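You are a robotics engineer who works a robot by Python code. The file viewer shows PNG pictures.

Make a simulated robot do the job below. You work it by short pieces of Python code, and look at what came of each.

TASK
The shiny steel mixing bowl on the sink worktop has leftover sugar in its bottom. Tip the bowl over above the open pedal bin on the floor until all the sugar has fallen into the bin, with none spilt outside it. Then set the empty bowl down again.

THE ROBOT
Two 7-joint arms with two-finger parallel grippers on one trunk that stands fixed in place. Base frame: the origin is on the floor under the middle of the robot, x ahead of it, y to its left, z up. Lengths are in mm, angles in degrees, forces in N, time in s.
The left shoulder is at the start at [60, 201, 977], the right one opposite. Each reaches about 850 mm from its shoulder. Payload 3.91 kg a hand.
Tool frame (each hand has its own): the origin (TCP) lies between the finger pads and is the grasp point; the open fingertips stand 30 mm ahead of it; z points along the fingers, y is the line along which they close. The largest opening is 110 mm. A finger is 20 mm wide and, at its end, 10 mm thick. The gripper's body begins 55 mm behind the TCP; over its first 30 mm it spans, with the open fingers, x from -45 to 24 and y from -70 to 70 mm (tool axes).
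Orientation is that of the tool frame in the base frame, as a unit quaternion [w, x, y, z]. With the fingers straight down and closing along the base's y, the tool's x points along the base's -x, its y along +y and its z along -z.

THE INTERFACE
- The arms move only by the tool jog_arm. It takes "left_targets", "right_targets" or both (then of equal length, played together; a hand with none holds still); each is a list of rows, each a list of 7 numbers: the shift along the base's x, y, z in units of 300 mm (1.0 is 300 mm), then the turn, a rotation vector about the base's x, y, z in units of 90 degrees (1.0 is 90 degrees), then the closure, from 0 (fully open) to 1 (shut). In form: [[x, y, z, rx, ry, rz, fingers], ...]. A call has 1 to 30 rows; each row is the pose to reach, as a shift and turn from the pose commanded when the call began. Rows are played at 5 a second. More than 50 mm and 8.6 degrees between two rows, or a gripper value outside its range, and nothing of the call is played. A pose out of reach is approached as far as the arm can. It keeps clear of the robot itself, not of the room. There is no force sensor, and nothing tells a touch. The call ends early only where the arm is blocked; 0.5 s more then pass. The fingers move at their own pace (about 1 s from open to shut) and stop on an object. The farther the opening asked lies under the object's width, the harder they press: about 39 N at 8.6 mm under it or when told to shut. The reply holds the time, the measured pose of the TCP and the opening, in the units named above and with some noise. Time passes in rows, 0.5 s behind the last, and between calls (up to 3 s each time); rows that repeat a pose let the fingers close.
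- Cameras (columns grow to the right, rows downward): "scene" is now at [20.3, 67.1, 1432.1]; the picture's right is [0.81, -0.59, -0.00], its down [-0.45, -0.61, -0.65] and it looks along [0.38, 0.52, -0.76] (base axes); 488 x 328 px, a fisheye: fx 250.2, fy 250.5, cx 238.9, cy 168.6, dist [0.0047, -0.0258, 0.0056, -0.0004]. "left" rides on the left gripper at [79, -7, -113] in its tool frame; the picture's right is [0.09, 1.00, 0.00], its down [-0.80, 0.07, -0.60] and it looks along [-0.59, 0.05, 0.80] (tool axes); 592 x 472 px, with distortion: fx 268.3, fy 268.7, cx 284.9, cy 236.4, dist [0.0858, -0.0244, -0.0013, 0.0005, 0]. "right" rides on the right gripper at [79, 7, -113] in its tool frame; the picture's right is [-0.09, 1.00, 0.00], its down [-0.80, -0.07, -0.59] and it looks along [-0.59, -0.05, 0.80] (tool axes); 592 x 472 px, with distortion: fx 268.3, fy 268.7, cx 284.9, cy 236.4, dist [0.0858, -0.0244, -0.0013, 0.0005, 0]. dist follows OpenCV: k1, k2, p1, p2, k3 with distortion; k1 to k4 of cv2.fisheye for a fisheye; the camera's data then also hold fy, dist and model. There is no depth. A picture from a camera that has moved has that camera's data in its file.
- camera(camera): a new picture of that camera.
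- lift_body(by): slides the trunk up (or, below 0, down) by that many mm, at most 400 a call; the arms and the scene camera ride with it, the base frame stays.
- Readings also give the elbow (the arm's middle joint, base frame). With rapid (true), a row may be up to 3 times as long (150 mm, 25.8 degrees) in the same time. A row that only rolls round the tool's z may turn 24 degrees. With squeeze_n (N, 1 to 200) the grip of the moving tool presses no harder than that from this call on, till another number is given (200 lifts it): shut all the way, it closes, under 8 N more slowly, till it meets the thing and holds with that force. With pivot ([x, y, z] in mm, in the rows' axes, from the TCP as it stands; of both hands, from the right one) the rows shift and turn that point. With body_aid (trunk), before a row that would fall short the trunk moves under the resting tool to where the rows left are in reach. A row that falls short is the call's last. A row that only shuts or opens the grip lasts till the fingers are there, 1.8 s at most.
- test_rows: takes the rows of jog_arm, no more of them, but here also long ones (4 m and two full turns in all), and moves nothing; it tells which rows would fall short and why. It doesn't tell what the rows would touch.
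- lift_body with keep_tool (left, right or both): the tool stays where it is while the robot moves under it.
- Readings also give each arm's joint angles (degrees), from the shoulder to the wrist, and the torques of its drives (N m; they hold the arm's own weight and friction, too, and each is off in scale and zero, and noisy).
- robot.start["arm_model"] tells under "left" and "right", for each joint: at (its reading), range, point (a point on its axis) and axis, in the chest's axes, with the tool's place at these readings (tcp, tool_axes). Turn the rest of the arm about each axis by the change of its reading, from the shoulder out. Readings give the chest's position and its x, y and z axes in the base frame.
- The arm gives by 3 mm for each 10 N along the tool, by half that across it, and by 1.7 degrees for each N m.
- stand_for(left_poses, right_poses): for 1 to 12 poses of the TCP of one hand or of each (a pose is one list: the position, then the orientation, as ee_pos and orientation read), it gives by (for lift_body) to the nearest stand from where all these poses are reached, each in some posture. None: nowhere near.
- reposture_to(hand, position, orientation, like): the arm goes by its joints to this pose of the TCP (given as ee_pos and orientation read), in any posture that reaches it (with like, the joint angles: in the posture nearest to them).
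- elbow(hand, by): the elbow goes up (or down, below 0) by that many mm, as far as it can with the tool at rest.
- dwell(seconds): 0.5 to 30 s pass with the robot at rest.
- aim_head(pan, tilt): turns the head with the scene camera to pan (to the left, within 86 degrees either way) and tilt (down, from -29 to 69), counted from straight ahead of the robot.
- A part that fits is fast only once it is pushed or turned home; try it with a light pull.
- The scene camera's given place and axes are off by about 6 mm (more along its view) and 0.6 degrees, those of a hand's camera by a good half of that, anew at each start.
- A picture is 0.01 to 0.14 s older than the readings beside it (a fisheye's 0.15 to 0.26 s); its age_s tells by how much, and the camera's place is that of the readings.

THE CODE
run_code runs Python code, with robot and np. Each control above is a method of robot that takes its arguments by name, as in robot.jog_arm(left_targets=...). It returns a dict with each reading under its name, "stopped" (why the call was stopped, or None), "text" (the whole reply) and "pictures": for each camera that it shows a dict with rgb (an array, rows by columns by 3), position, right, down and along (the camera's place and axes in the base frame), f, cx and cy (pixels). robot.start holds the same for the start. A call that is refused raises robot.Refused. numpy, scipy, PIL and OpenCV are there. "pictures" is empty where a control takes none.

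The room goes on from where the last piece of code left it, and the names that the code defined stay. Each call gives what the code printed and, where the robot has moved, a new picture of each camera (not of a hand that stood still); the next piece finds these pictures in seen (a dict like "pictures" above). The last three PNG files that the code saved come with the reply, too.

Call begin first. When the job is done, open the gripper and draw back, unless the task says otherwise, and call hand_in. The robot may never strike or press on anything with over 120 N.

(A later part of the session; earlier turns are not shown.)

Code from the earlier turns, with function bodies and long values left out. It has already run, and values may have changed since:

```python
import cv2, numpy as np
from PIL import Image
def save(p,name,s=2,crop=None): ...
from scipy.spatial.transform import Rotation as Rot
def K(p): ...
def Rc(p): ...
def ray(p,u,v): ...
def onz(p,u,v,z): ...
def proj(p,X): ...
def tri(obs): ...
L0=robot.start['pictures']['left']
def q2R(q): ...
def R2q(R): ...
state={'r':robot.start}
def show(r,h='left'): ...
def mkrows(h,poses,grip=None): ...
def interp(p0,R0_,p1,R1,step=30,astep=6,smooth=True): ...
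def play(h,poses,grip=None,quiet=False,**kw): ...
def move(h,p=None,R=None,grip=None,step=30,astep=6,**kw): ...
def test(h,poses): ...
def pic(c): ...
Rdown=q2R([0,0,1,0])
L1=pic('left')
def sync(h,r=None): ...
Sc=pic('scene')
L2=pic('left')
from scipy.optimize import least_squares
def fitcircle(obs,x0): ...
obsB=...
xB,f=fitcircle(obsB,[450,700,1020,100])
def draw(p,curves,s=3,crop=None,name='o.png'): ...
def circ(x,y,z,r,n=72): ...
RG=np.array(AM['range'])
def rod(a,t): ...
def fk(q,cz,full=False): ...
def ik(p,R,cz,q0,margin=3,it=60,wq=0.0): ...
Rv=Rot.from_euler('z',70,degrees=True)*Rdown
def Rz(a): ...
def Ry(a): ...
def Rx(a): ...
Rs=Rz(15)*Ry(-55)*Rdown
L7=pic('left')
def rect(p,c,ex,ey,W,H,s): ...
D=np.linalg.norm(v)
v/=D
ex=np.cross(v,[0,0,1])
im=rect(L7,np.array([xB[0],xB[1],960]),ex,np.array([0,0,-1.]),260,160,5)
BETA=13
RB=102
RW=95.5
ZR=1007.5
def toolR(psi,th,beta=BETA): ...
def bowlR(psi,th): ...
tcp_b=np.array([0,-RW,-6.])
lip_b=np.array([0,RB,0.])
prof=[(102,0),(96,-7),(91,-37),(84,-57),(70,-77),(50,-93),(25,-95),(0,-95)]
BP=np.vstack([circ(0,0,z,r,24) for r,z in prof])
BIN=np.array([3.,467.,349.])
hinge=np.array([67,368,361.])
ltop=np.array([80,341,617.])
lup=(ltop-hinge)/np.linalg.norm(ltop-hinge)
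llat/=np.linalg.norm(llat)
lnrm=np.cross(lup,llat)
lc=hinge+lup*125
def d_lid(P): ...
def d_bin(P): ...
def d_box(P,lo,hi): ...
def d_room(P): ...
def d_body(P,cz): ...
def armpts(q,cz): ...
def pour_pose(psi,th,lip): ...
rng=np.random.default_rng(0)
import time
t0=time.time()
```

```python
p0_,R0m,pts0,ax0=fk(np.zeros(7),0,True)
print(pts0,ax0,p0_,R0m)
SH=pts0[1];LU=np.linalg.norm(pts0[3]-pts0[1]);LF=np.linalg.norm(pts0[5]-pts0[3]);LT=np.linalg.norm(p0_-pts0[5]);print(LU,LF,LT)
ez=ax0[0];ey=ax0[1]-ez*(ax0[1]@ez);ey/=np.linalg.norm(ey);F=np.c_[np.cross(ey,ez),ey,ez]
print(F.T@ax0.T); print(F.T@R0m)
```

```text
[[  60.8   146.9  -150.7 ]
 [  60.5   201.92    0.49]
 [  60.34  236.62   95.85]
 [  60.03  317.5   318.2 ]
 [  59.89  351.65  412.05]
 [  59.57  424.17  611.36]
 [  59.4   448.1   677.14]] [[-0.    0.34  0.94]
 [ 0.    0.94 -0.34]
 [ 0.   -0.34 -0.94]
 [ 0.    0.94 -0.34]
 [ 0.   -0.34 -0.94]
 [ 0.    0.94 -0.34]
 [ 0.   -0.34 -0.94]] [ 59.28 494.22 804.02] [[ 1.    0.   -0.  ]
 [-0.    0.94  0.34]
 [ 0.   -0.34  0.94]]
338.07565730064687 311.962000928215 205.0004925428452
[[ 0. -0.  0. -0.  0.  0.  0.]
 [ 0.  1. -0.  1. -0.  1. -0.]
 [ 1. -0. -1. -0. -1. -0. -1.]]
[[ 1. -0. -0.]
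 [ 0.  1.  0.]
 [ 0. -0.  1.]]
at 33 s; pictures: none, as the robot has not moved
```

```python
SW=np.radians(np.arange(0,360,5.))
def ikall(p,R,cz):
    Rm=R.as_matrix() if not isinstance(R,np.ndarray) else R
    S=SH+[0,0,cz];W=p-LT*Rm[:,2];v=W-S;D=np.linalg.norm(v)
    if D>LU+LF-0.2 or D<150: return None
    u=v/D;a=(LU**2-LF**2+D*D)/(2*D);h=np.sqrt(LU**2-a*a)
    e1=np.array([0,0,1.])-u*u[2];e1/=np.linalg.norm(e1);e2=np.cross(u,e1)
    E=S+a*u+h*(np.cos(SW)[:,None]*e1+np.sin(SW)[:,None]*e2)
    zu=(E-S)/LU;zf=(W-E)/LF;y=np.cross(zu,zf);y/=np.linalg.norm(y,axis=1)[:,None]
    q4=np.arccos(zu[0]@zf[0])
    A=F.T@np.stack([np.cross(y,zu),y,zu],2);B=np.transpose(np.stack([np.cross(y,zf),y,zf],2),(0,2,1))@Rm
    def zyz(M,s): return np.arctan2(s*M[:,1,2],s*M[:,0,2]),s*np.arccos(np.clip(M[:,2,2],-1,1)),np.arctan2(s*M[:,2,1],-s*M[:,2,0])
    Q=[]
    for s1 in (1,-1):
        a1,a2,a3=zyz(A,s1)
        for s2 in (1,-1):
            b1,b2,b3=zyz(B,s2); Q.append(np.c_[a1,a2,-a3,q4+0*a1,-b1,b2,-b3])
    Q=np.degrees(np.array(Q))
    M=np.minimum(Q-RG[:,0],RG[:,1]-Q).min(2)
    P=np.concatenate([S+(E-S)[:,None]*np.array([.5,.75,1])[None,:,None],E[:,None]+(W-E)[:,None]*np.array([.2,.4,.6,.8,1])[None,:,None]],1)
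    Pf=P.reshape(-1,3)
    cl=(np.minimum(d_room(Pf),d_body(Pf,cz)).reshape(len(SW),-1)-55).min(1)
    G=p+np.array([[0,55,-75],[0,-55,-75],[79,-7,-113],[0,0,-130]])@Rm.T
    cl=np.minimum(cl,(np.minimum(d_room(G),d_body(G,cz))-35).min())
    return Q,M,cl,E
o=ikall(np.array(state['r']['left_ee_pos']),q2R(state['r']['left_orientation']),1117.3)
Q=o[0].reshape(-1,7);print(Q[np.abs(Q-state['r']['left_joint angles']).max(1).argmin()],state['r']['left_joint angles'])
# bowl frame: lip on +y; grasp at angle gam from the lip; lam = lean about the radial axis
def grasp_b(gam,lam,beta=BETA,depth=6):
    Rg=Rz(gam-180)
    return Rg.apply([0,-RW,-depth]),Rg*Rx(beta)*Ry(lam)*Rdown
def pose2(psi,th,lip,gam,lam):
    Rb=bowlR(psi,th); c=lip-Rb.apply(lip_b); t,Rg=grasp_b(gam,lam); return c+Rb.apply(t),Rb*Rg,c,Rb
t0=time.time()
for gam,lam in [(180,0),(135,0),(225,0),(90,0),(270,0),(135,30),(135,-30),(225,30),(225,-30),(90,40),(90,-40),(270,40),(270,-40)]:
    out=[]
    for psi in range(-90,200,15):
        p,R,c,Rb=pose2(psi,130,BIN+[0,0,80],gam,lam);best=(-99,)
        for cz in (570,650,750,850,950):
            o=ikall(p,R,cz)
            if o is None: continue
            sc=np.minimum(o[1],o[2][None]/2)
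            if sc.max()>best[0]: best=(sc.max(),cz)
        if best[0]>0: out.append((psi,int(best[0]),best[1],int(d_room(c+Rb.apply(BP)).min())))
    print(gam,lam,'toolz_z %.2f'%R.as_matrix()[2,2],out)
print(time.time()-t0)
```

```text
[  60.98   20.82  -31.1   103.03   85.65   60.21 -133.04] [61.1, 20.2, -30.6, 103.2, 85.3, 59.9, -132.8]
180 0 toolz_z 0.45 [(90, 5, 570, 62), (105, 7, 650, 43), (120, 9, 650, 26), (135, 2, 570, 12)]
135 0 toolz_z 0.50 [(75, 1, 570, 72), (90, 3, 650, 62), (105, 5, 650, 43), (120, 0, 570, 26)]
225 0 toolz_z 0.50 [(90, 2, 570, 62), (105, 6, 570, 43), (120, 9, 570, 26), (135, 8, 650, 12), (150, 5, 570, 3)]
90 0 toolz_z 0.63 [(75, 1, 570, 72), (90, 4, 570, 62)]
270 0 toolz_z 0.63 [(105, 2, 570, 43), (120, 5, 570, 26), (135, 7, 570, 12), (150, 9, 570, 3), (165, 9, 570, 0)]
135 30 toolz_z 0.17 [(90, 4, 750, 62), (105, 11, 650, 43), (120, 8, 570, 26), (135, 5, 570, 12)]
135 -30 toolz_z 0.71 [(45, 0, 570, 80), (60, 4, 570, 80), (75, 2, 570, 72), (90, 1, 650, 62)]
225 30 toolz_z 0.71 [(135, 0, 570, 12), (165, 1, 650, 0)]
225 -30 toolz_z 0.17 [(60, 5, 570, 80), (75, 13, 570, 72), (90, 19, 570, 62), (105, 20, 570, 43), (120, 15, 570, 26), (135, 11, 570, 12), (150, 5, 570, 3)]
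90 40 toolz_z -0.01 [(-60, 5, 750, 22), (60, 7, 750, 80), (75, 16, 650, 72), (90, 15, 570, 62), (105, 0, 570, 43)]
90 -40 toolz_z 0.97 []
270 40 toolz_z 0.97 []
270 -40 toolz_z -0.01 [(75, 4, 570, 72), (90, 13, 570, 62), (105, 20, 570, 43), (120, 26, 570, 26), (135, 18, 570, 12), (150, 14, 570, 3), (165, 7, 570, 0)]
1.28128981590271
at 33 s; pictures: none, as the robot has not moved
```

```python
for psi in (90,100,110,120):
    for off in (0,20):
        lip=BIN+[0,0,70]+off*np.array([-.54,.84,0])
        print(psi,off,[int(d_room(pose2(psi,th,lip,225,-30)[2]+bowlR(psi,th).apply(BP)).min()) for th in (0,30,45,60,75,90,105,120,140)])
for psi in (100,110):
  for cz in (600,700,780):
    print('psi',psi,'cz',cz)
    for th in (45,70,90,110,130,145):
        lip=BIN+[0,0,70]+20*np.array([-.54,.84,0])
        p,R,c,Rb=pose2(psi,th,lip,225,-30)
        o=ikall(p,R,cz)
        if o is None: print(th,None);continue
        Q,M,cl,E=o
        M6=np.minimum(Q-RG[:,0],RG[:,1]-Q)[...,:6].min(2)
        s=''
        for b in (0,2):
            sc=np.minimum(M6[b],cl/2);i=sc.argmax();s+=f' | {sc[i]:.0f} sw{i*5} {Q[b,i].round().astype(int)} E{E[i].round().astype(int)}'
        print(' ',th,s)
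```

```text
90 0 [-6, -7, -7, -1, 11, 26, 39, 53, 65]
90 20 [-7, -3, 5, 18, 31, 46, 59, 70, 70]
100 0 [-6, -7, 0, 8, 18, 29, 38, 46, 51]
100 20 [-2, 11, 19, 28, 37, 48, 58, 66, 70]
110 0 [-5, 4, 10, 16, 22, 28, 32, 35, 37]
110 20 [0, 15, 30, 36, 42, 48, 52, 54, 57]
120 0 [0, 15, 20, 23, 25, 26, 26, 26, 24]
120 20 [0, 15, 38, 43, 44, 46, 46, 46, 44]
psi 100 cz 600
  45  | 28 sw20 [ -16   17 -119  117   47   46   19] E[155 287 914] | 35 sw0 [ 91  -6   0 117  21  37  41] E[ 60 281 929]
  70  | 35 sw25 [  17   12 -112  115   67   78   -8] E[127 334 905] | 37 sw0 [ 51  -9 -63 115  50  59   4] E[ 26 277 928]
  90  | 16 sw20 [113  11 -26 110  69  95 -16] E[ 35 371 892] | 42 sw345 [  16  -26 -103  110   48   70    0] E[-85 266 899]
  110  | -2 sw25 [129  29 -19 101  74 117 -21] E[-40 422 836] | 31 sw335 [   7  -44 -116  101   47   82   -2] E[-175  258  836]
  130  | -14 sw20 [141  46  -5  91  76 129 -20] E[-127  426  771] | 20 sw325 [   1  -64 -119   91   46   94    1] E[-243  248  743]
  145  | -16 sw175 [ 124  134 -149   83  -56  110   90] E[-75 312 311] | 10 sw325 [  -6  -74 -126   83   51  105    1] E[-262  264  679]
psi 100 cz 700
  45  | 31 sw0 [ 90   8   0 121  39  19  20] E[ 60 363 998] | 31 sw300 [-24 -52 -83 121 -80  48 121] E[-184  375  857]
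  70  | 32 sw15 [ 92  12 -28 120  73  61 -22] E[ 58 380 988] | 32 sw310 [  1 -52 -85 120 -19  28  54] E[-207  267  897]
  90  | 19 sw30 [103  28 -36 112  78  96 -32] E[ 24 450 927] | 37 sw330 [   2  -45 -110  112   37   52   -4] E[-180  275  927]
  110  | 0 sw25 [129  42 -15 100  74 111 -32] E[-82 455 874] | 24 sw330 [  -3  -58 -123  100   40   74  -10] E[-226  277  864]
  130  | -10 sw20 [139  60  -4  84  75 125 -27] E[-159  442  792] | 12 sw330 [ -10  -72 -131   84   44   95   -9] E[-257  288  777]
  145  | -16 sw10 [144  74   7  71  75 131 -18] E[-203  412  722] | 2 sw335 [ -18  -82 -140   71   52  112   -8] E[-258  314  709]
psi 100 cz 780
  45  | 31 sw0 [ 90  23   0 121  85  12 -27] E[  60  432 1028] | 31 sw310 [ -35  -51 -105  121  -95   33  132] E[-155  416  929]
  70  | 32 sw20 [ 93  27 -26 120  86  61 -38] E[  52  449 1011] | 32 sw320 [ -12  -51 -108  120    7   17   22] E[-195  326  963]
  90  | 21 sw30 [108  40 -27 110  83  91 -41] E[ -8 485 952] | 27 sw325 [  -7  -57 -118  110   33   44  -10] E[-222  298  940]
  110  | 5 sw30 [124  55 -18  94  79 110 -39] E[-96 484 882] | 17 sw330 [ -11  -67 -130   94   38   72  -16] E[-246  301  882]
  130  | -8 sw20 [137  73  -3  74  75 122 -30] E[-175  444  800] | 3 sw335 [ -18  -81 -140   74   45   98  -15] E[-257  318  795]
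  145  | -15 sw5 [144  88  12  56  73 128 -16] E[-211  394  722] | -7 sw345 [ -28  -91 -150   56   58  119  -11] E[-238  348  719]
psi 110 cz 600
  45  | 29 sw15 [ -17   12 -118  114   39   41   34] E[129 295 918] | 38 sw0 [ 87  -5  -4 114  17  35  53] E[ 58 290 927]
  70  | 32 sw30 [  19   16 -114  117   73   77   -4] E[146 342 896] | 35 sw0 [ 58 -10 -57 117  53  53   9] E[ 28 269 930]
  90  | 20 sw25 [ 95  11 -49 115  76  95 -15] E[ 55 376 890] | 37 sw345 [ 25 -27 -98 115  53  64   0] E[-78 245 906]
  110  | -3 sw30 [125  28 -29 109  80 118 -23] E[-30 426 837] | 29 sw340 [  12  -41 -118  109   55   79   -7] E[-157  245  856]
  130  | -15 sw25 [141  45 -11 100  81 130 -24] E[-124  425  776] | 20 sw330 [   7  -61 -123  100   52   90   -6] E[-233  224  766]
  145  | -17 sw165 [ 116  135 -131   92  -63  111   94] E[-42 324 302] | 12 sw330 [   0  -72 -130   92   55  103   -7] E[-261  238  700]
psi 110 cz 700
  45  | 33 sw0 [ 94  10   2 119  34  17  34] E[ 57 369 995] | 33 sw305 [-23 -49 -86 119 -80  45 129] E[-172  373  876]
  70  | 30 sw15 [ 92  11 -29 122  79  57 -19] E[ 58 376 990] | 30 sw310 [  4 -52 -85 122 -27  22  68] E[-207  257  899]
  90  | 22 sw30 [105  27 -37 117  84  93 -31] E[ 22 444 933] | 34 sw335 [   5  -42 -113  117   50   48  -11] E[-164  269  944]
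  110  | 2 sw30 [127  42 -21 107  81 112 -35] E[-78 458 873] | 25 sw330 [   4  -58 -122  107   46   68  -14] E[-227  245  873]
  130  | -10 sw25 [139  60  -8  92  79 125 -33] E[-161  439  796] | 12 sw335 [  -5  -71 -135   92   51   91  -17] E[-257  266  796]
  145  | -17 sw15 [146  73   4  80  78 131 -27] E[-209  404  731] | 3 sw340 [ -13  -81 -144   80   57  109  -16] E[-265  291  726]
psi 110 cz 780
  45  | 33 sw0 [ 92  24   1 119  84  10 -17] E[  55  435 1025] | 33 sw315 [ -36  -48 -109  119  -95   31  142] E[-141  418  945]
  70  | 30 sw20 [ 94  27 -26 122  93  58 -36] E[  49  447 1013] | 30 sw320 [ -10  -51 -107  122   11   10   24] E[-198  318  965]
  90  | 21 sw35 [105  42 -34 115  92  94 -41] E[  2 492 944] | 26 sw325 [  -3  -58 -118  115   43   37  -16] E[-226  277  944]
  110  | 3 sw35 [123  56 -22 101  86 112 -42] E[-94 486 878] | 16 sw330 [  -5  -68 -130  101   44   65  -21] E[-253  269  889]
  130  | -9 sw25 [138  72  -6  83  81 122 -36] E[-179  439  804] | 3 sw340 [ -14  -80 -144   83   51   94  -23] E[-262  298  810]
  145  | -15 sw15 [144  86   4  66  80 129 -26] E[-212  396  732] | -7 sw350 [ -23  -90 -154   66   62  116  -20] E[-249  329  735]
at 33 s; pictures: none, as the robot has not moved
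```

```python
r=robot.aim_head(pan=-80,tilt=50); Sd=pic('scene'); save(Sd,'a.png',3)
state['r']=r; show(r,'right')
```

```text
t 35.9 stopped None pos [378.0, 2.8, 1219.6] q [-0.002, 0.001, 1.0, -0.001] gap 109.8
  joints [-49.8, 23.6, -9.5, 83.3, -11.2, 86.8, 42.7] elbow [146.7, -207.6, 1444.6] chest [2.4, 1.8, 1117.3] tq [-2.56, -8.62, 1.28, -6.14, 0.04, 0.01, -0.01]
at 36 s; pictures: scene, a.png
```

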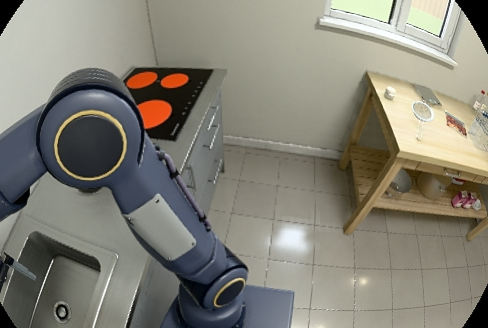

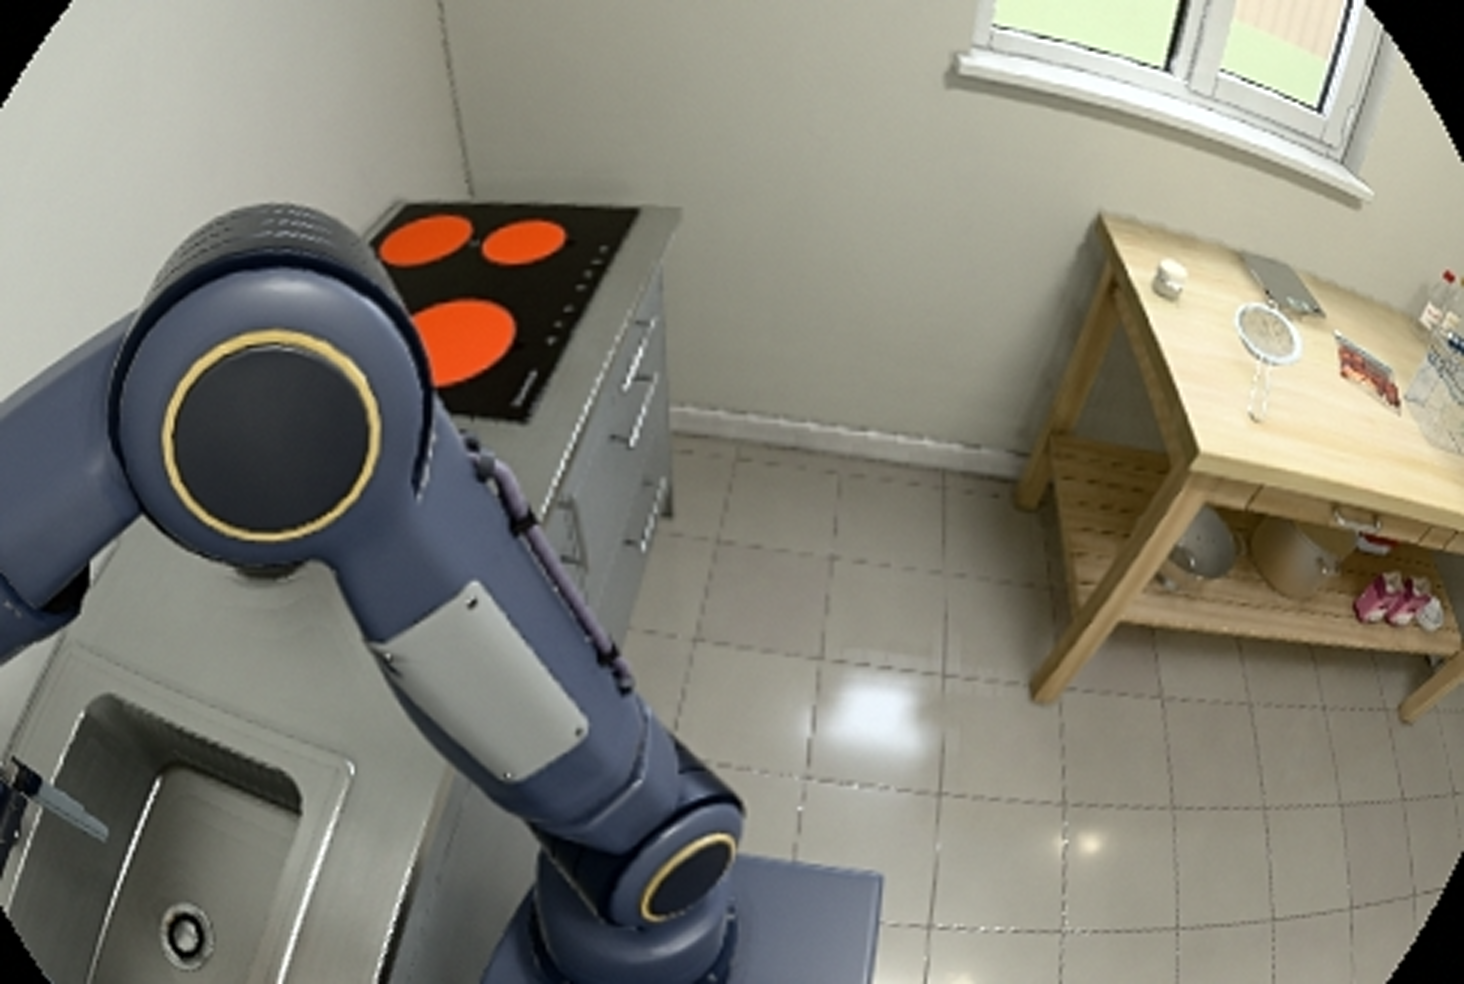

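```python
sync('right')
w=[([380,-300,1220],Rz(-20)*Rdown),([200,-560,1220],Rz(-60)*Rdown),([-20,-620,1200],Rz(-90)*Rdown)]
t=test('right',w)
if 'every row' in t['text']:
    for p,R in w: r=move('right',p,R,step=45,astep=8)
    show(r,'right'); show(r)
```

```text
every row is in reach
t 39.0 stopped None pos [378.2, -302.1, 1221.9] q [-0.001, 0.173, 0.985, 0.0] gap 109.8
  joints [-27.1, 1.1, -25.7, 91.3, -19.6, 88.2, 22.0] elbow [67.6, -314.1, 1433.8] chest [1.8, 0.9, 1117.1] tq [-1.56, -3.49, 1.89, -6.38, -0.02, 0.04, -0.02]
t 41.8 stopped None pos [198.2, -560.5, 1221.3] q [0.002, 0.501, 0.866, 0.002] gap 109.8
  joints [-13.6, -13.3, -56.6, 81.4, -25.1, 90.9, 12.6] elbow [-15.4, -331.1, 1417.9] chest [1.3, 0.5, 1117.6] tq [-0.03, 1.23, 2.9, -5.48, -0.01, -0.02, 0.04]
t 44.5 stopped None pos [-22.6, -623.3, 1199.5] q [0.002, 0.705, 0.709, 0.003] gap 109.8
  joints [-5.8, -26.8, -73.3, 74.5, -31.9, 91.7, 12.4] elbow [-91.7, -316.9, 1395.7] chest [-0.6, -1.0, 1117.6] tq [2.19, 7.29, 3.18, -5.46, 0.08, -0.06, 0.02]
t 44.5 stopped None pos [-22.6, -623.3, 1199.5] q [0.002, 0.705, 0.709, 0.003] gap 109.8
  joints [-5.8, -26.8, -73.3, 74.5, -31.9, 91.7, 12.4] elbow [-91.7, -316.9, 1395.7] chest [-0.6, -1.0, 1117.6] tq [2.19, 7.29, 3.18, -5.46, 0.08, -0.06, 0.02]
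t 44.5 stopped None pos [249.4, 649.1, 1023.5] q [0.458, -0.116, 0.879, 0.061] gap 110.2
  joints [61.2, 20.4, -30.6, 103.1, 85.3, 59.9, -132.8] elbow [115.5, 405.4, 1379.2] chest [-0.6, -1.0, 1117.6] tq [-1.02, -10.95, -1.01, -3.37, 0.51, 0.47, -0.11]
at 45 s; pictures: scene, right
```

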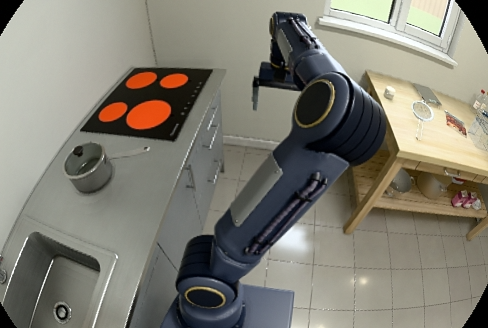

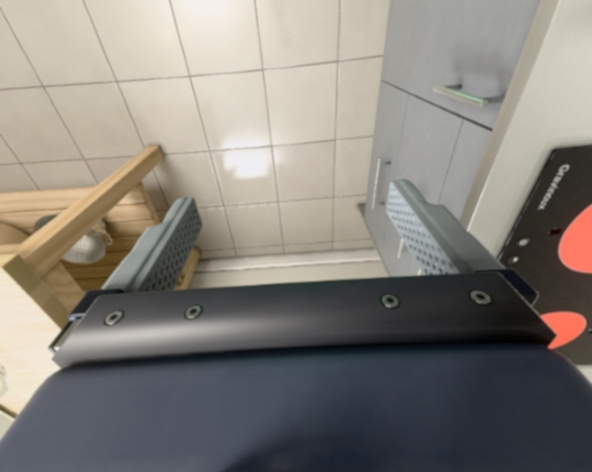

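```python
r=robot.aim_head(pan=60,tilt=50)
Rl=Rz(40)*Ry(-6)*Rdown
w=[([270,620,1100],Rz(40)*Ry(-20)*Rdown),([450,675,1085],Rl)]
t=test('left',w)
if 'every row' in t['text']:
    for p,R in w: r=move('left',p,R)
    L8=pic('left'); draw(L8,[circ(xB[0],xB[1],ZR,102)],4,(140,20,440,280),'a.png')
```

```text
every row is in reach
t 50.4 stopped None pos [269.8, 620.5, 1102.7] q [0.166, -0.336, 0.925, 0.06] gap 110.2
  joints [26.7, 4.0, -37.6, 94.8, 3.4, 45.5, -27.7] elbow [79.7, 326.8, 1429.6] chest [-0.4, -1.1, 1117.6] tq [-1.03, -7.22, 0.22, -5.54, 0.17, -0.36, -0.11]
t 53.4 stopped None pos [449.1, 676.0, 1088.9] q [0.051, -0.343, 0.938, 0.018] gap 110.2
  joints [33.9, 42.8, -32.1, 37.2, 11.5, 81.4, -14.4] elbow [250.2, 403.9, 1306.2] chest [1.6, 1.4, 1117.7] tq [-4.66, -15.62, -1.07, -5.64, -0.02, -0.13, -0.13]
at 53 s; pictures: scene, left, a.png
```

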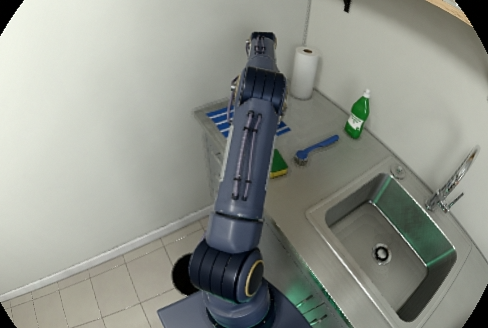

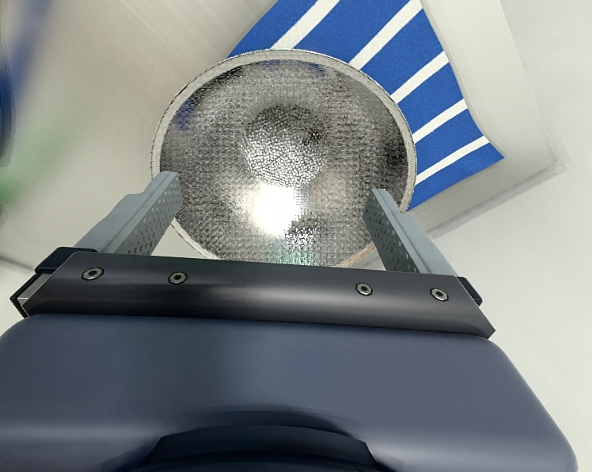

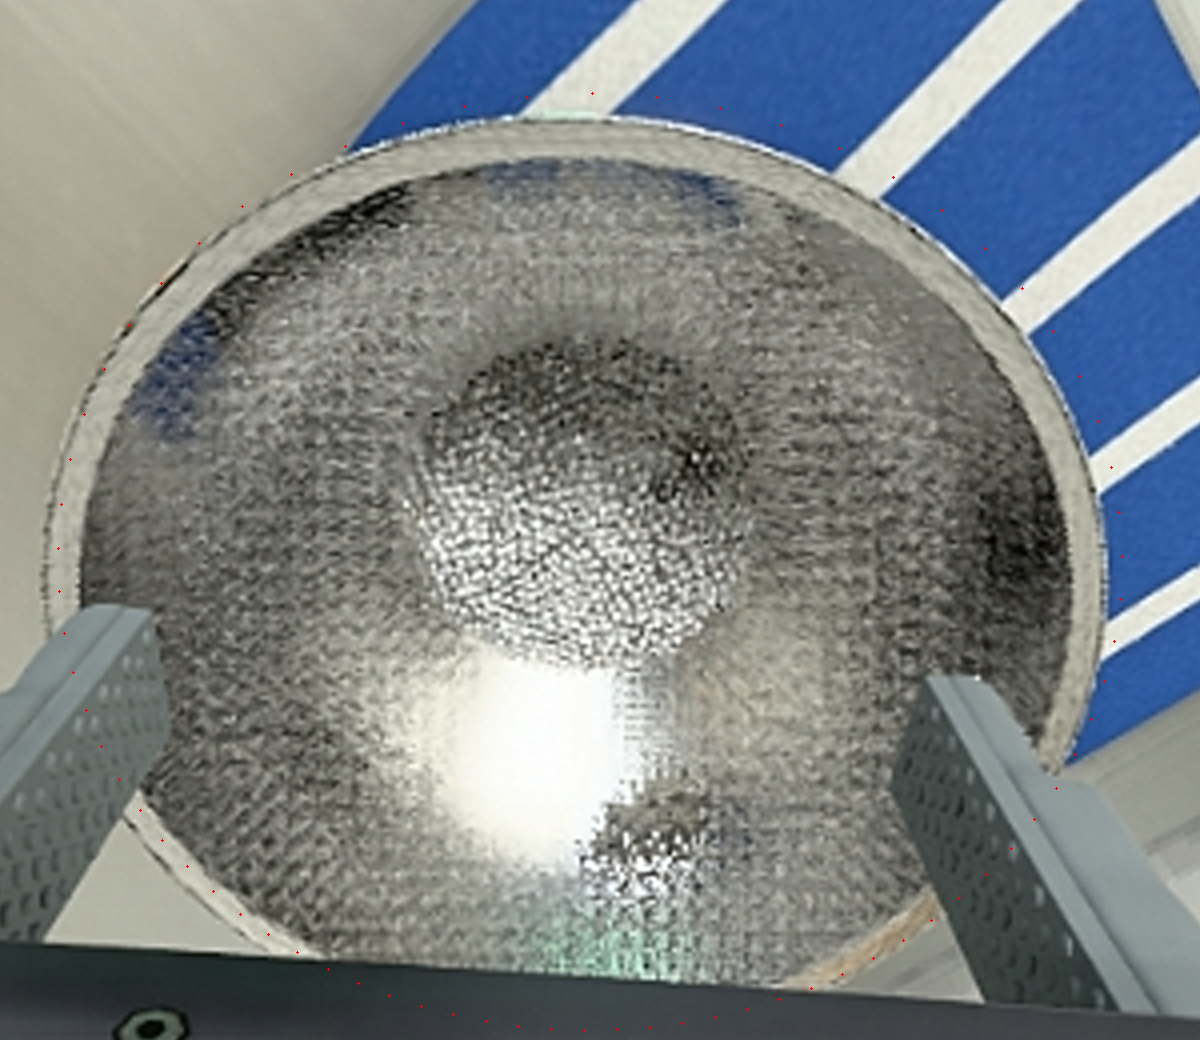

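```python
r=robot.dwell(seconds=1); state['r']=r; show(r)
L8=pic('left'); save(L8,'a.png',10,(230,90,350,200))
draw(L8,[circ(xB[0],xB[1],ZR,102)],4,(140,20,440,280),'b.png')
```

```text
t 54.4 stopped None pos [449.2, 676.1, 1088.7] q [0.051, -0.343, 0.938, 0.018] gap 110.2
  joints [33.9, 42.8, -32.1, 37.2, 11.5, 81.4, -14.4] elbow [250.2, 403.9, 1306.2] chest [1.6, 1.4, 1117.7] tq [-4.58, -15.4, -0.98, -6.01, 0.01, -0.11, -0.06]
at 54 s; pictures: scene, a.png, b.png
```

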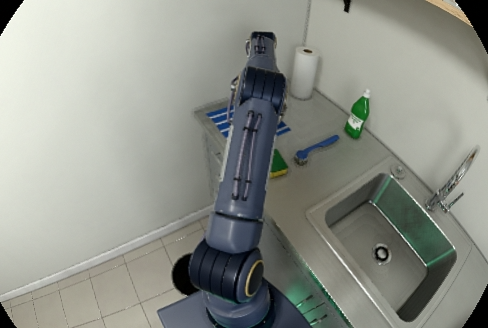

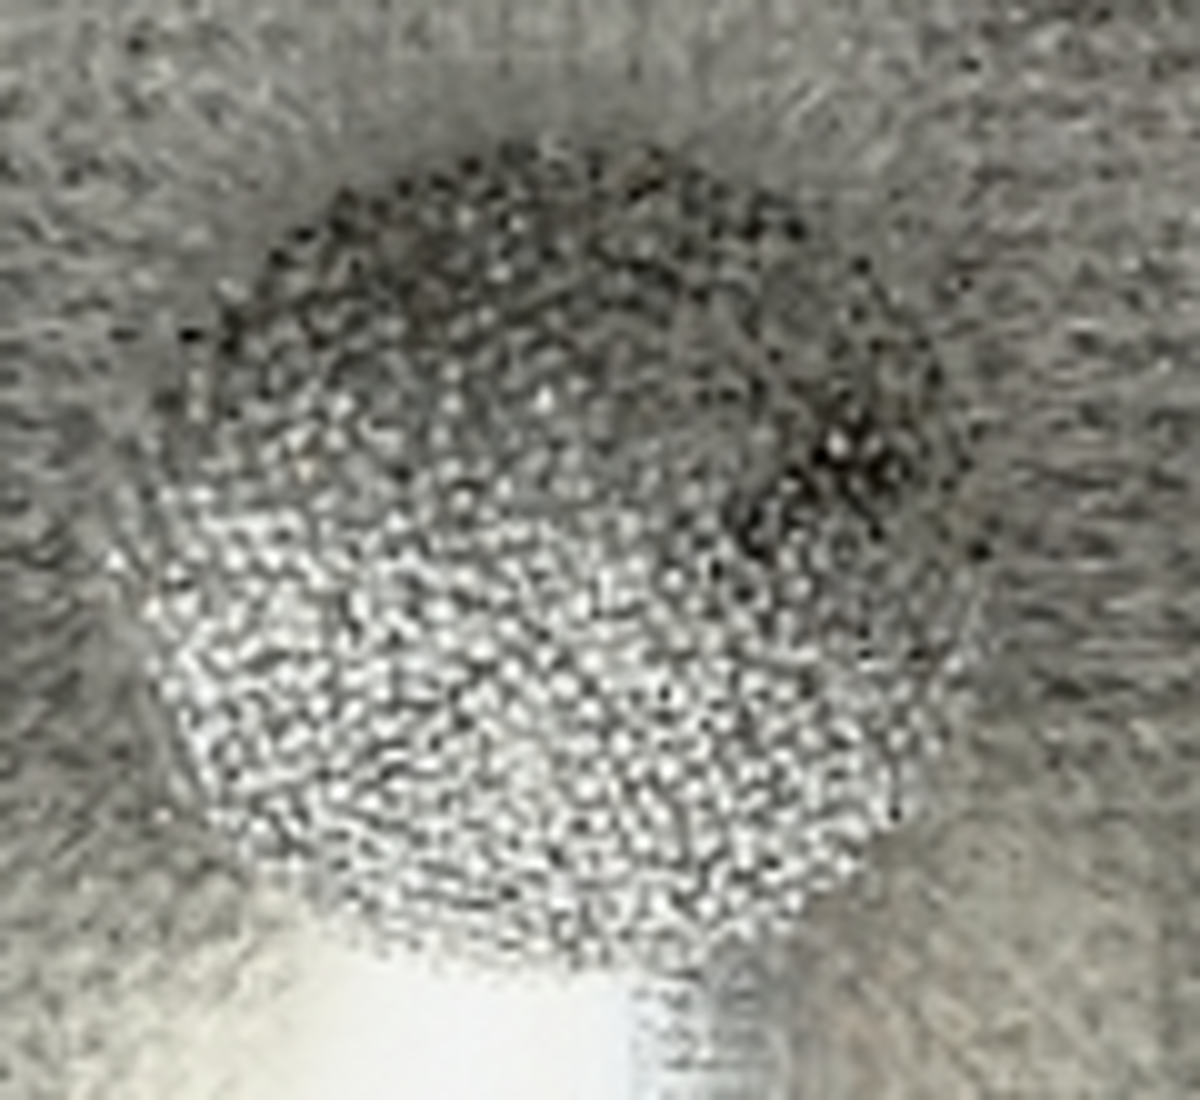

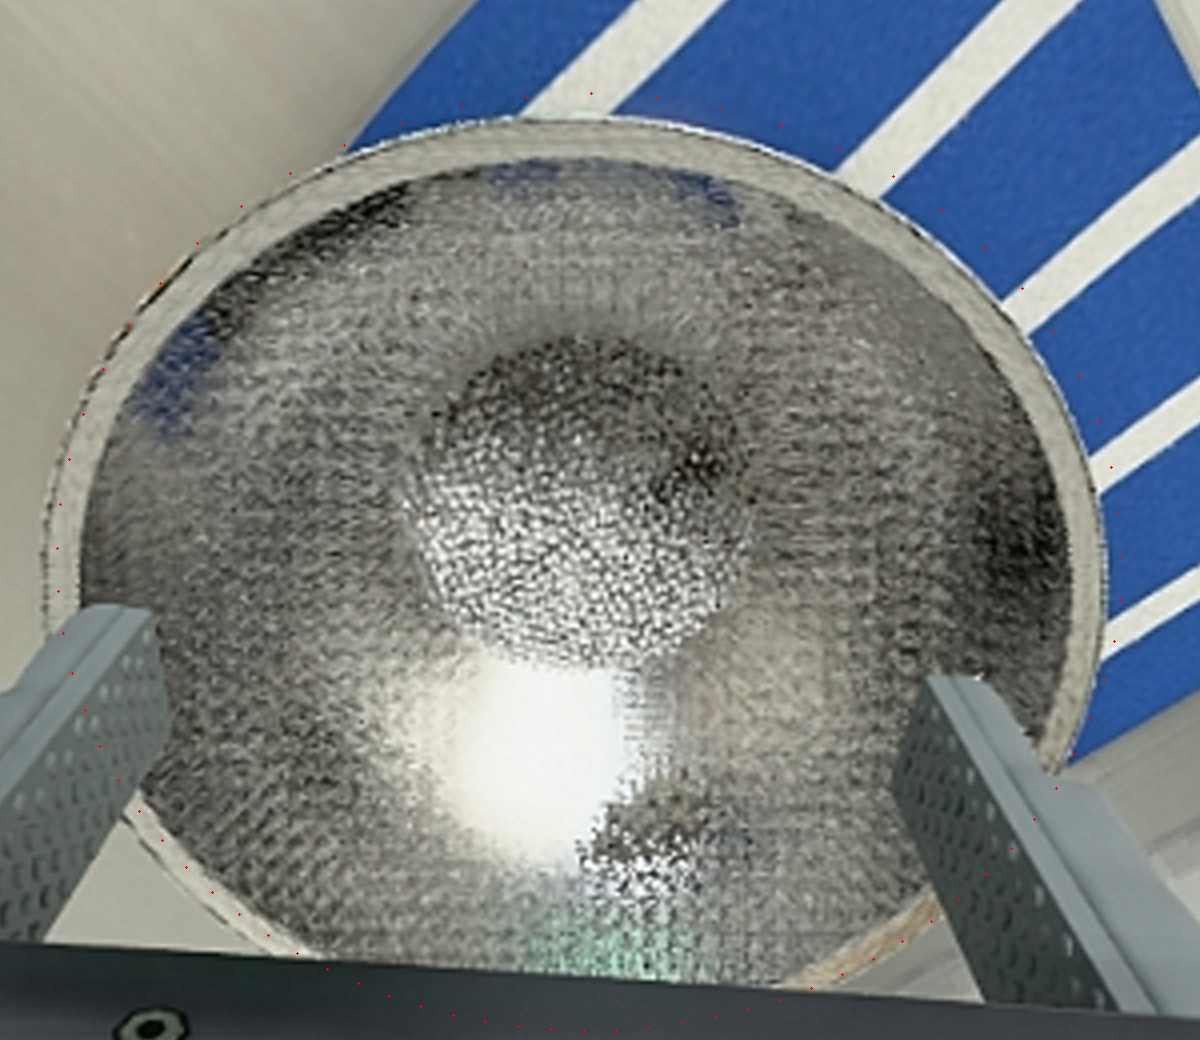

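```python
p8=np.array([(42,570),(60,440),(96,360),(180,262),(345,152),(460,122),(575,113),(700,128),(835,172),(1003,302),(1090,462),(1110,590),(1098,680),(1068,765),(935,922),(835,985),(130,820),(200,900),(270,953)])/4+[140,20]-.375
print(fitcircle(obsB+[(L8,p8)],xB))
Xs=np.array([onz(L8,u,v,1007.5) for u,v in p8])
s=least_squares(lambda x:np.hypot(Xs[:,0]-x[0],Xs[:,1]-x[1])-x[2],[477,701,102]);print(s.x,s.fun)
pin=np.array([(80,570),(135,390),(300,232),(575,157),(790,205),(975,335),(1060,490),(1070,620),(1040,745),(140,795)])/4+[140,20]-.375
Xs=np.array([onz(L8,u,v,1007.5) for u,v in pin])
s2=least_squares(lambda x:np.hypot(Xs[:,0]-x[0],Xs[:,1]-x[1])-x[2],[477,701,102]);print(s2.x,s2.fun)
pb=np.array([(405,500),(430,415),(490,355),(580,337),(680,365),(745,440),(752,530),(715,615),(600,668),(500,655),(430,590)])/4+[140,20]-.375
for z in (912,920,930):
    Xs=np.array([onz(L8,u,v,z) for u,v in pb])
    s3=least_squares(lambda x:np.hypot(Xs[:,0]-x[0],Xs[:,1]-x[1])-x[2],[477,701,45]);print(z,s3.x)
```

```text
(array([ 479.63,  702.4 , 1006.05,  104.37]), array([ 1.  ,  1.51,  2.17,  2.44,  2.63,  0.35, -0.19, -1.05, -0.08,  2.19,  1.06,  1.35,  1.32, -0.47, -0.04,  1.87,  0.68, -3.88,  1.97,  0.57,
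       -1.85,  0.77,  2.91,  0.97, -3.14, -1.17,  0.74,  0.73,  0.23,  0.26, -0.01, -1.01, -1.01, -1.6 , -1.89, -2.18, -2.01, -2.19, -2.26, -1.64,
       -1.31, -0.63, -0.49,  0.38, -0.  ,  0.8 ,  1.17]))
[480.45 701.98 103.18] [ 0.18  0.6   0.58 -0.09  0.32 -0.07 -0.2  -0.35 -0.09 -0.23 -0.43 -0.02  0.1   0.52 -0.08  0.31 -0.82 -0.24  0.01]
[479.71 701.05  96.55] [-0.09 -0.17 -0.26  0.31 -0.15  0.19  0.33 -0.26 -0.18  0.27]
912 [480.61 702.01  46.97]
920 [477.9  699.41  45.62]
930 [474.52 696.16  43.94]
at 54 s; pictures: none, as the robot has not moved
```

```python
CB=np.array([479.5,702,1007.]);RB=103.3;RW=97.5;lip_b=np.array([0,RB,0.])
GAM,LAM=225,-30
def pose3(c,psi,th):
    Rb=bowlR(psi,th);t,Rg=grasp_b(GAM,LAM);return np.array(c,float)+Rb.apply(t),Rb*Rg
PSI0=-25
print(pose3(CB,PSI0,0)[0],pose3(CB,PSI0,0)[1].as_matrix())
from scipy.interpolate import PchipInterpolator
def bpath(keys,step=22,astep=4,f=pose3):
    # keys rows: x,y,z,psi,th ; smooth start and end
    Kk=np.array(keys,float)
    d=np.maximum(np.linalg.norm(np.diff(Kk[:,:3],axis=0),axis=1)/step,np.abs(np.diff(Kk[:,3:],axis=0)).max(1)/astep)
    s=np.r_[0,np.cumsum(d)];fn=PchipInterpolator(s,Kk)
    n=int(np.ceil(s[-1]*1.5));u=np.arange(1,n+1)/n;u=u*u*(3-2*u)
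    return [f(k[:3],k[3],k[4])[:2] for k in fn(u*s[-1])]
k0=[*(CB+[0,0,110]),PSI0,0]
k1=[250,660,1117,20,0]
k2=[60,590,1100,70,0]
k3=[-50,560,1060,105,0]
test('left',[pose3(k[:3],k[3],k[4]) for k in (k0,k1,k2,k3)])
r=move('left',*pose3(k0[:3],k0[3],k0[4]))
for a,b in ((k0,k1),(k1,k2),(k2,k3)):
    r=play('left',bpath([a,b],40,7))
```

```text
[ 512.85  610.38 1001.  ] [[-0.85 -0.33  0.4 ]
 [-0.19  0.92  0.35]
 [-0.49  0.22 -0.84]]
every row is in reach
t 56.7 stopped None pos [512.2, 610.2, 1113.8] q [0.236, -0.141, 0.949, 0.152] gap 110.2
  joints [14.6, 26.9, -31.9, 72.0, -0.3, 38.4, -25.4] elbow [206.7, 340.3, 1385.8] chest [1.6, 1.1, 1117.7] tq [-3.98, -10.96, -0.68, -6.13, 0.04, -0.49, -0.03]
t 59.9 stopped None pos [338.1, 618.9, 1114.4] q [0.161, -0.491, 0.824, 0.232] gap 110.2
  joints [-16.2, 19.6, -72.4, 94.2, -19.8, 37.6, 24.5] elbow [169.8, 279.5, 1427.8] chest [1.3, 0.9, 1117.2] tq [-3.12, -4.7, -1.5, -5.3, -0.22, -0.37, -0.05]
t 62.5 stopped None pos [149.6, 631.0, 1098.1] q [-0.045, 0.794, -0.54, -0.276] gap 110.2
  joints [-11.3, 24.0, -91.3, 99.3, -14.1, 47.4, 49.8] elbow [194.2, 284.3, 1415.4] chest [1.1, 1.0, 1117.2] tq [-1.72, -3.06, -2.2, -4.49, -0.27, -0.23, 0.01]
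t 64.6 stopped None pos [-1.0, 642.6, 1056.8] q [0.04, 0.919, -0.277, -0.277] gap 110.2
  joints [24.9, 28.4, -80.4, 94.4, -1.5, 51.6, 56.2] elbow [206.7, 367.5, 1373.2] chest [-0.0, -0.5, 1117.6] tq [-1.73, -7.83, -3.57, -3.7, -0.44, -0.18, -0.07]
at 65 s; pictures: scene, left
```

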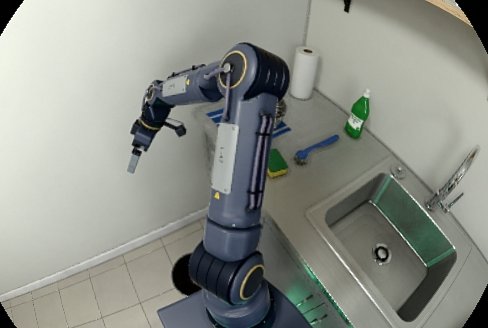

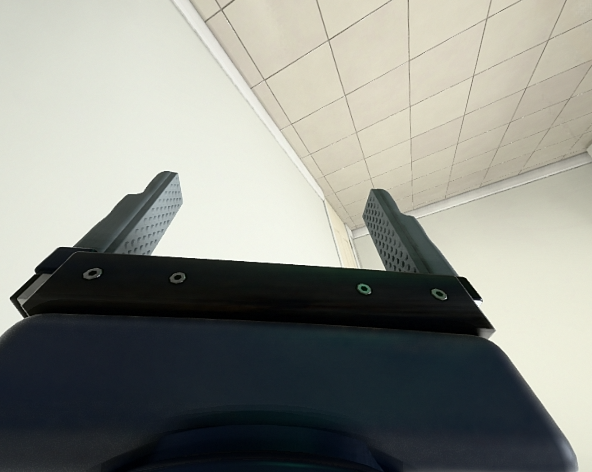

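```python
k3=[-50,523,1120,105,0]
r=move('left',*pose3(k3[:3],k3[3],k3[4]))
qn=np.array(r['left_joint angles']);cz=r['chest position'][2]
p,R=pose3(k3[:3],k3[3],k3[4])
Q,M,cl,E=ikall(p,R,cz)
for i in list(range(8,0,-1))+[0]+list(range(71,63,-1)):
    print(i*5,Q[0,i].round(),Q[2,i].round(),E[i].round())
def jointpath_dev(qa,qb,cz):
    pa,Ra=fk(qa,cz);o=[]
    for s in np.linspace(0,1,11):
        p,R=fk(qa+(qb-qa)*s,cz);o.append((np.linalg.norm(p-pa),np.degrees(Rot.from_matrix(R@Ra.T).magnitude())))
    return np.array(o).T
print(jointpath_dev(qn,Q[2,67],cz))
```

```text
t 65.7 stopped None pos [-1.1, 605.4, 1118.1] q [0.039, 0.919, -0.278, -0.277] gap 110.2
  joints [1.2, 21.8, -101.1, 97.8, -8.6, 58.0, 57.3] elbow [183.4, 312.5, 1410.0] chest [-0.1, -0.9, 1117.5] tq [-0.47, -3.0, -3.03, -4.89, -0.34, -0.01, -0.02]
40 [   7.   31. -104.   98.    6.   57.   46.] [-173.  -31.   76.   98.    6.   57.   46.] [ 233.  322. 1383.]
35 [   6.   28. -102.   98.    1.   57.   50.] [-174.  -28.   78.   98.    1.   57.   50.] [ 216.  319. 1394.]
30 [   4.   24. -101.   98.   -5.   57.   55.] [-176.  -24.   79.   98.   -5.   57.   55.] [ 198.  316. 1405.]
25 [  2.  20. -99.  98. -11.  58.  60.] [-178.  -20.   81.   98.  -11.   58.   60.] [ 178.  315. 1414.]
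20 [  1.  17. -97.  98. -16.  58.  64.] [-179.  -17.   83.   98.  -16.   58.   64.] [ 158.  314. 1422.]
15 [ -0.  13. -94.  98. -21.  60.  68.] [180. -13.  86.  98. -21.  60.  68.] [ 138.  314. 1427.]
10 [ -1.  10. -92.  98. -27.  61.  72.] [179. -10.  88.  98. -27.  61.  72.] [ 117.  315. 1432.]
5 [ -1.   6. -88.  98. -31.  63.  76.] [179.  -6.  92.  98. -31.  63.  76.] [  96.  316. 1434.]
0 [  3.   2. -80.  98. -36.  65.  80.] [-177.   -2.  100.   98.  -36.   65.   80.] [  75.  318. 1435.]
355 [150.   1.  69.  98. -41.  68.  83.] [ -30.   -1. -111.   98.  -41.   68.   83.] [  53.  321. 1434.]
350 [163.   5.  87.  98. -45.  71.  86.] [-17.  -5. -93.  98. -45.  71.  86.] [  33.  325. 1432.]
345 [164.   8.  91.  98. -49.  73.  89.] [-16.  -8. -89.  98. -49.  73.  89.] [  12.  329. 1427.]
340 [163.  12.  94.  98. -53.  76.  92.] [-17. -12. -86.  98. -53.  76.  92.] [  -8.  334. 1422.]
335 [162.  16.  96.  98. -56.  80.  94.] [-18. -16. -84.  98. -56.  80.  94.] [ -27.  340. 1414.]
330 [161.  19.  98.  98. -60.  83.  96.] [-19. -19. -82.  98. -60.  83.  96.] [ -45.  346. 1405.]
325 [159.  23. 100.  98. -63.  86.  98.] [-21. -23. -80.  98. -63.  86.  98.] [ -63.  352. 1394.]
320 [157.  26. 102.  98. -66.  90. 100.] [-23. -26. -78.  98. -66.  90. 100.] [ -79.  360. 1383.]
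[[ 0.    5.67 10.09 13.23 15.07 15.62 14.94 13.13 10.4   7.33  6.06]
 [ 0.    1.7   3.03  3.99  4.57  4.77  4.59  4.02  3.08  1.78  0.3 ]]
at 66 s; pictures: scene, left
```

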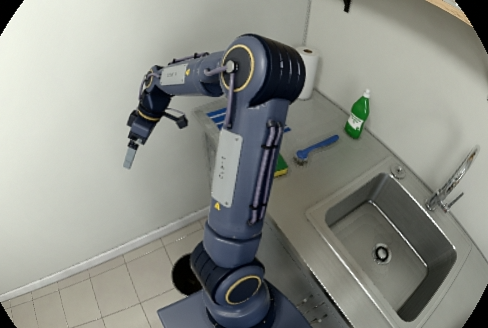

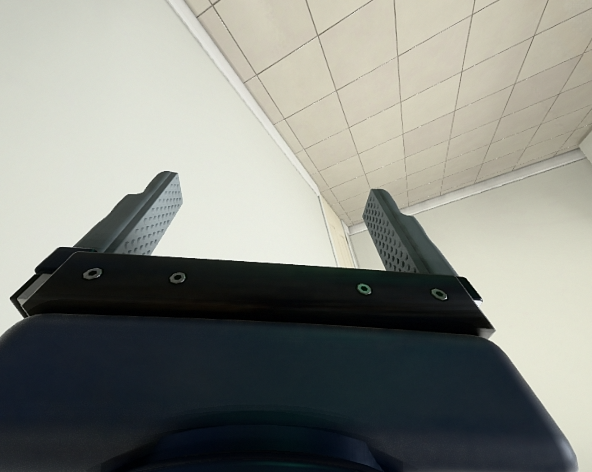

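```python
QBACK=[float(x) for x in Q[2,67]]
r=robot.reposture_to(hand='left',position=[float(x) for x in p],orientation=[float(x) for x in R2q(R)],like=QBACK); state['r']=r; show(r)
r=robot.aim_head(pan=85,tilt=62)
r=robot.lift_body(by=-250); state['r']=r; show(r); show(r,'right'); print(r['trunk travel left (down, up)'])
save(pic('scene'),'scene.png',3)
```

```text
t 68.1 stopped None pos [-2.3, 607.9, 1114.2] q [0.04, 0.92, -0.277, -0.275] gap 110.2
  joints [-17.3, -13.0, -86.1, 97.5, -53.1, 77.7, 92.1] elbow [-12.6, 338.6, 1419.7] chest [-0.5, -0.7, 1117.8] tq [0.93, 4.44, 0.61, -4.27, -0.34, 0.15, -0.03]
t 72.9 stopped None pos [-2.2, 608.0, 864.4] q [0.04, 0.92, -0.276, -0.274] gap 110.2
  joints [-16.9, -13.1, -85.6, 97.6, -53.1, 77.7, 92.1] elbow [-12.8, 333.0, 1169.6] chest [-0.7, 1.0, 866.0] tq [0.33, 3.7, 0.37, -4.21, -0.45, 0.14, -0.05]
t 72.9 stopped None pos [-22.0, -624.6, 951.1] q [0.003, 0.705, 0.709, 0.002] gap 109.8
  joints [-5.9, -27.0, -73.0, 74.2, -32.2, 92.0, 12.5] elbow [-94.3, -320.9, 1145.7] chest [-0.7, 1.0, 866.0] tq [1.6, 6.35, 2.68, -5.31, 0.05, -0.07, 0.04]
[-311.0, 279.0]
at 73 s; pictures: scene, right, left, scene.png
```

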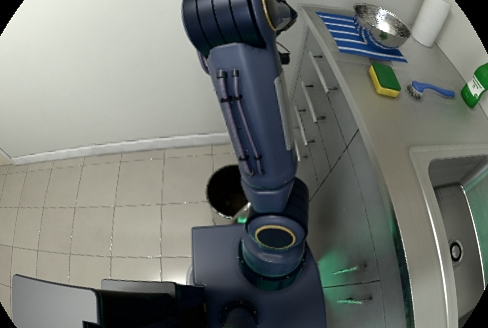

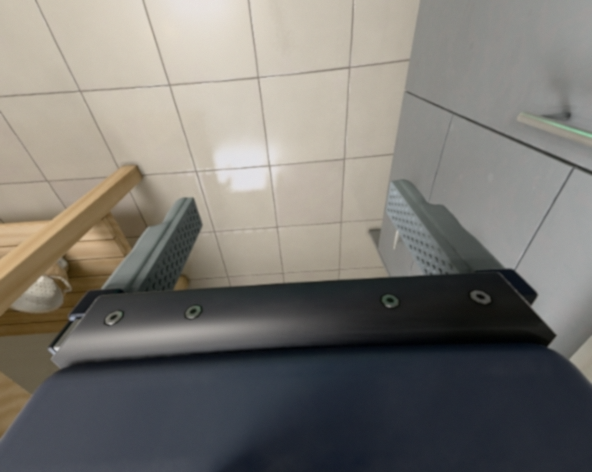

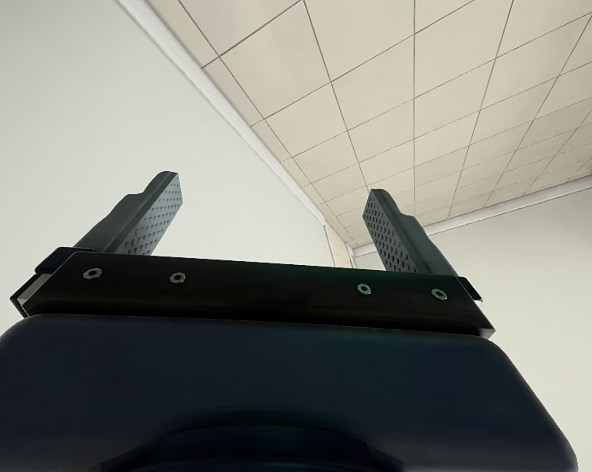

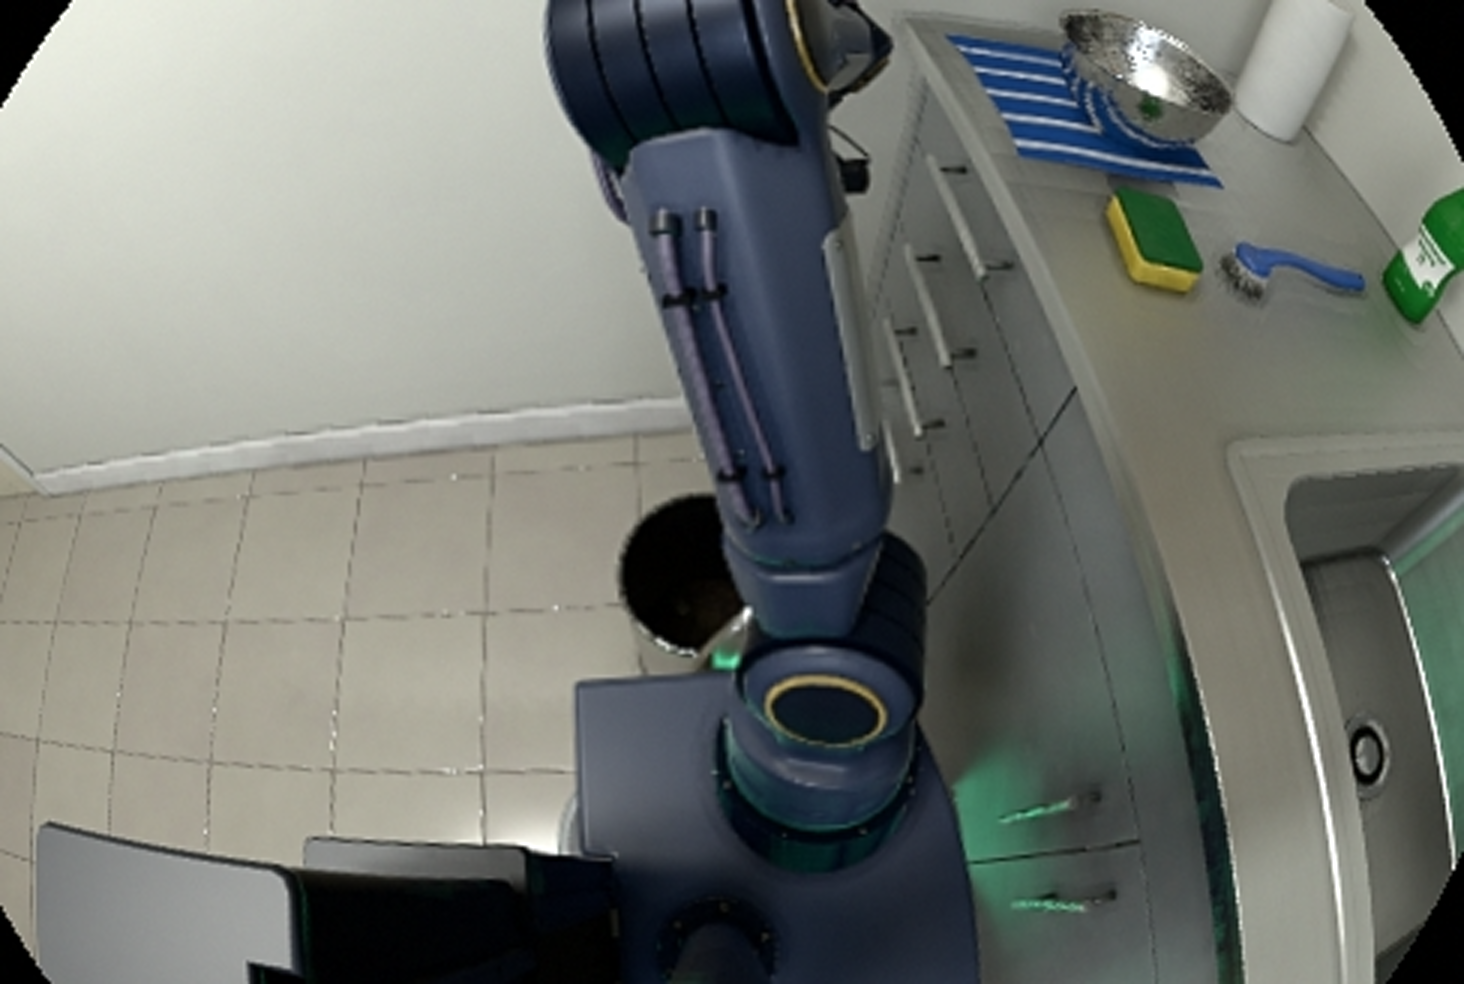

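```python
sync('left');sync('right')
PSI=105
LIP=BIN+[0,0,70]+20*np.array([-.54,.84,0])
def cen(lip,th,psi=PSI): return np.array(lip)-bowlR(psi,th).apply(lip_b)
def key(lip,th,psi=PSI): return [*cen(lip,th,psi),psi,th]
dz=np.array([0,0,190.])
kS=[-50,523,866,105,0]
keysT=[kS,key(LIP+dz+[-45,25,100],30),key(LIP+dz+[-20,10,25],55),key(LIP+dz,75)]+[key(LIP+dz,t) for t in (90,105,120,135)]
for k in keysT:
    print(np.round(k),int(d_room(np.array(k[:3])-dz+bowlR(k[3],k[4]).apply(BP)).min()))
t=test('left',[pose3(k[:3],k[3],k[4]) for k in keysT])
```

```text
[-50 523 866 105   0] 126
[ 34. 532. 761. 105.  30.] 73
[ 29. 509. 719. 105.  55.] 52
[ 18. 491. 709. 105.  75.] 41
[ -8. 484. 712. 105.  90.] 50
[-34. 477. 709. 105. 105.] 56
[-58. 470. 698. 105. 120.] 60
[-78. 465. 682. 105. 135.] 63
every row is in reach
at 73 s; pictures: scene
```

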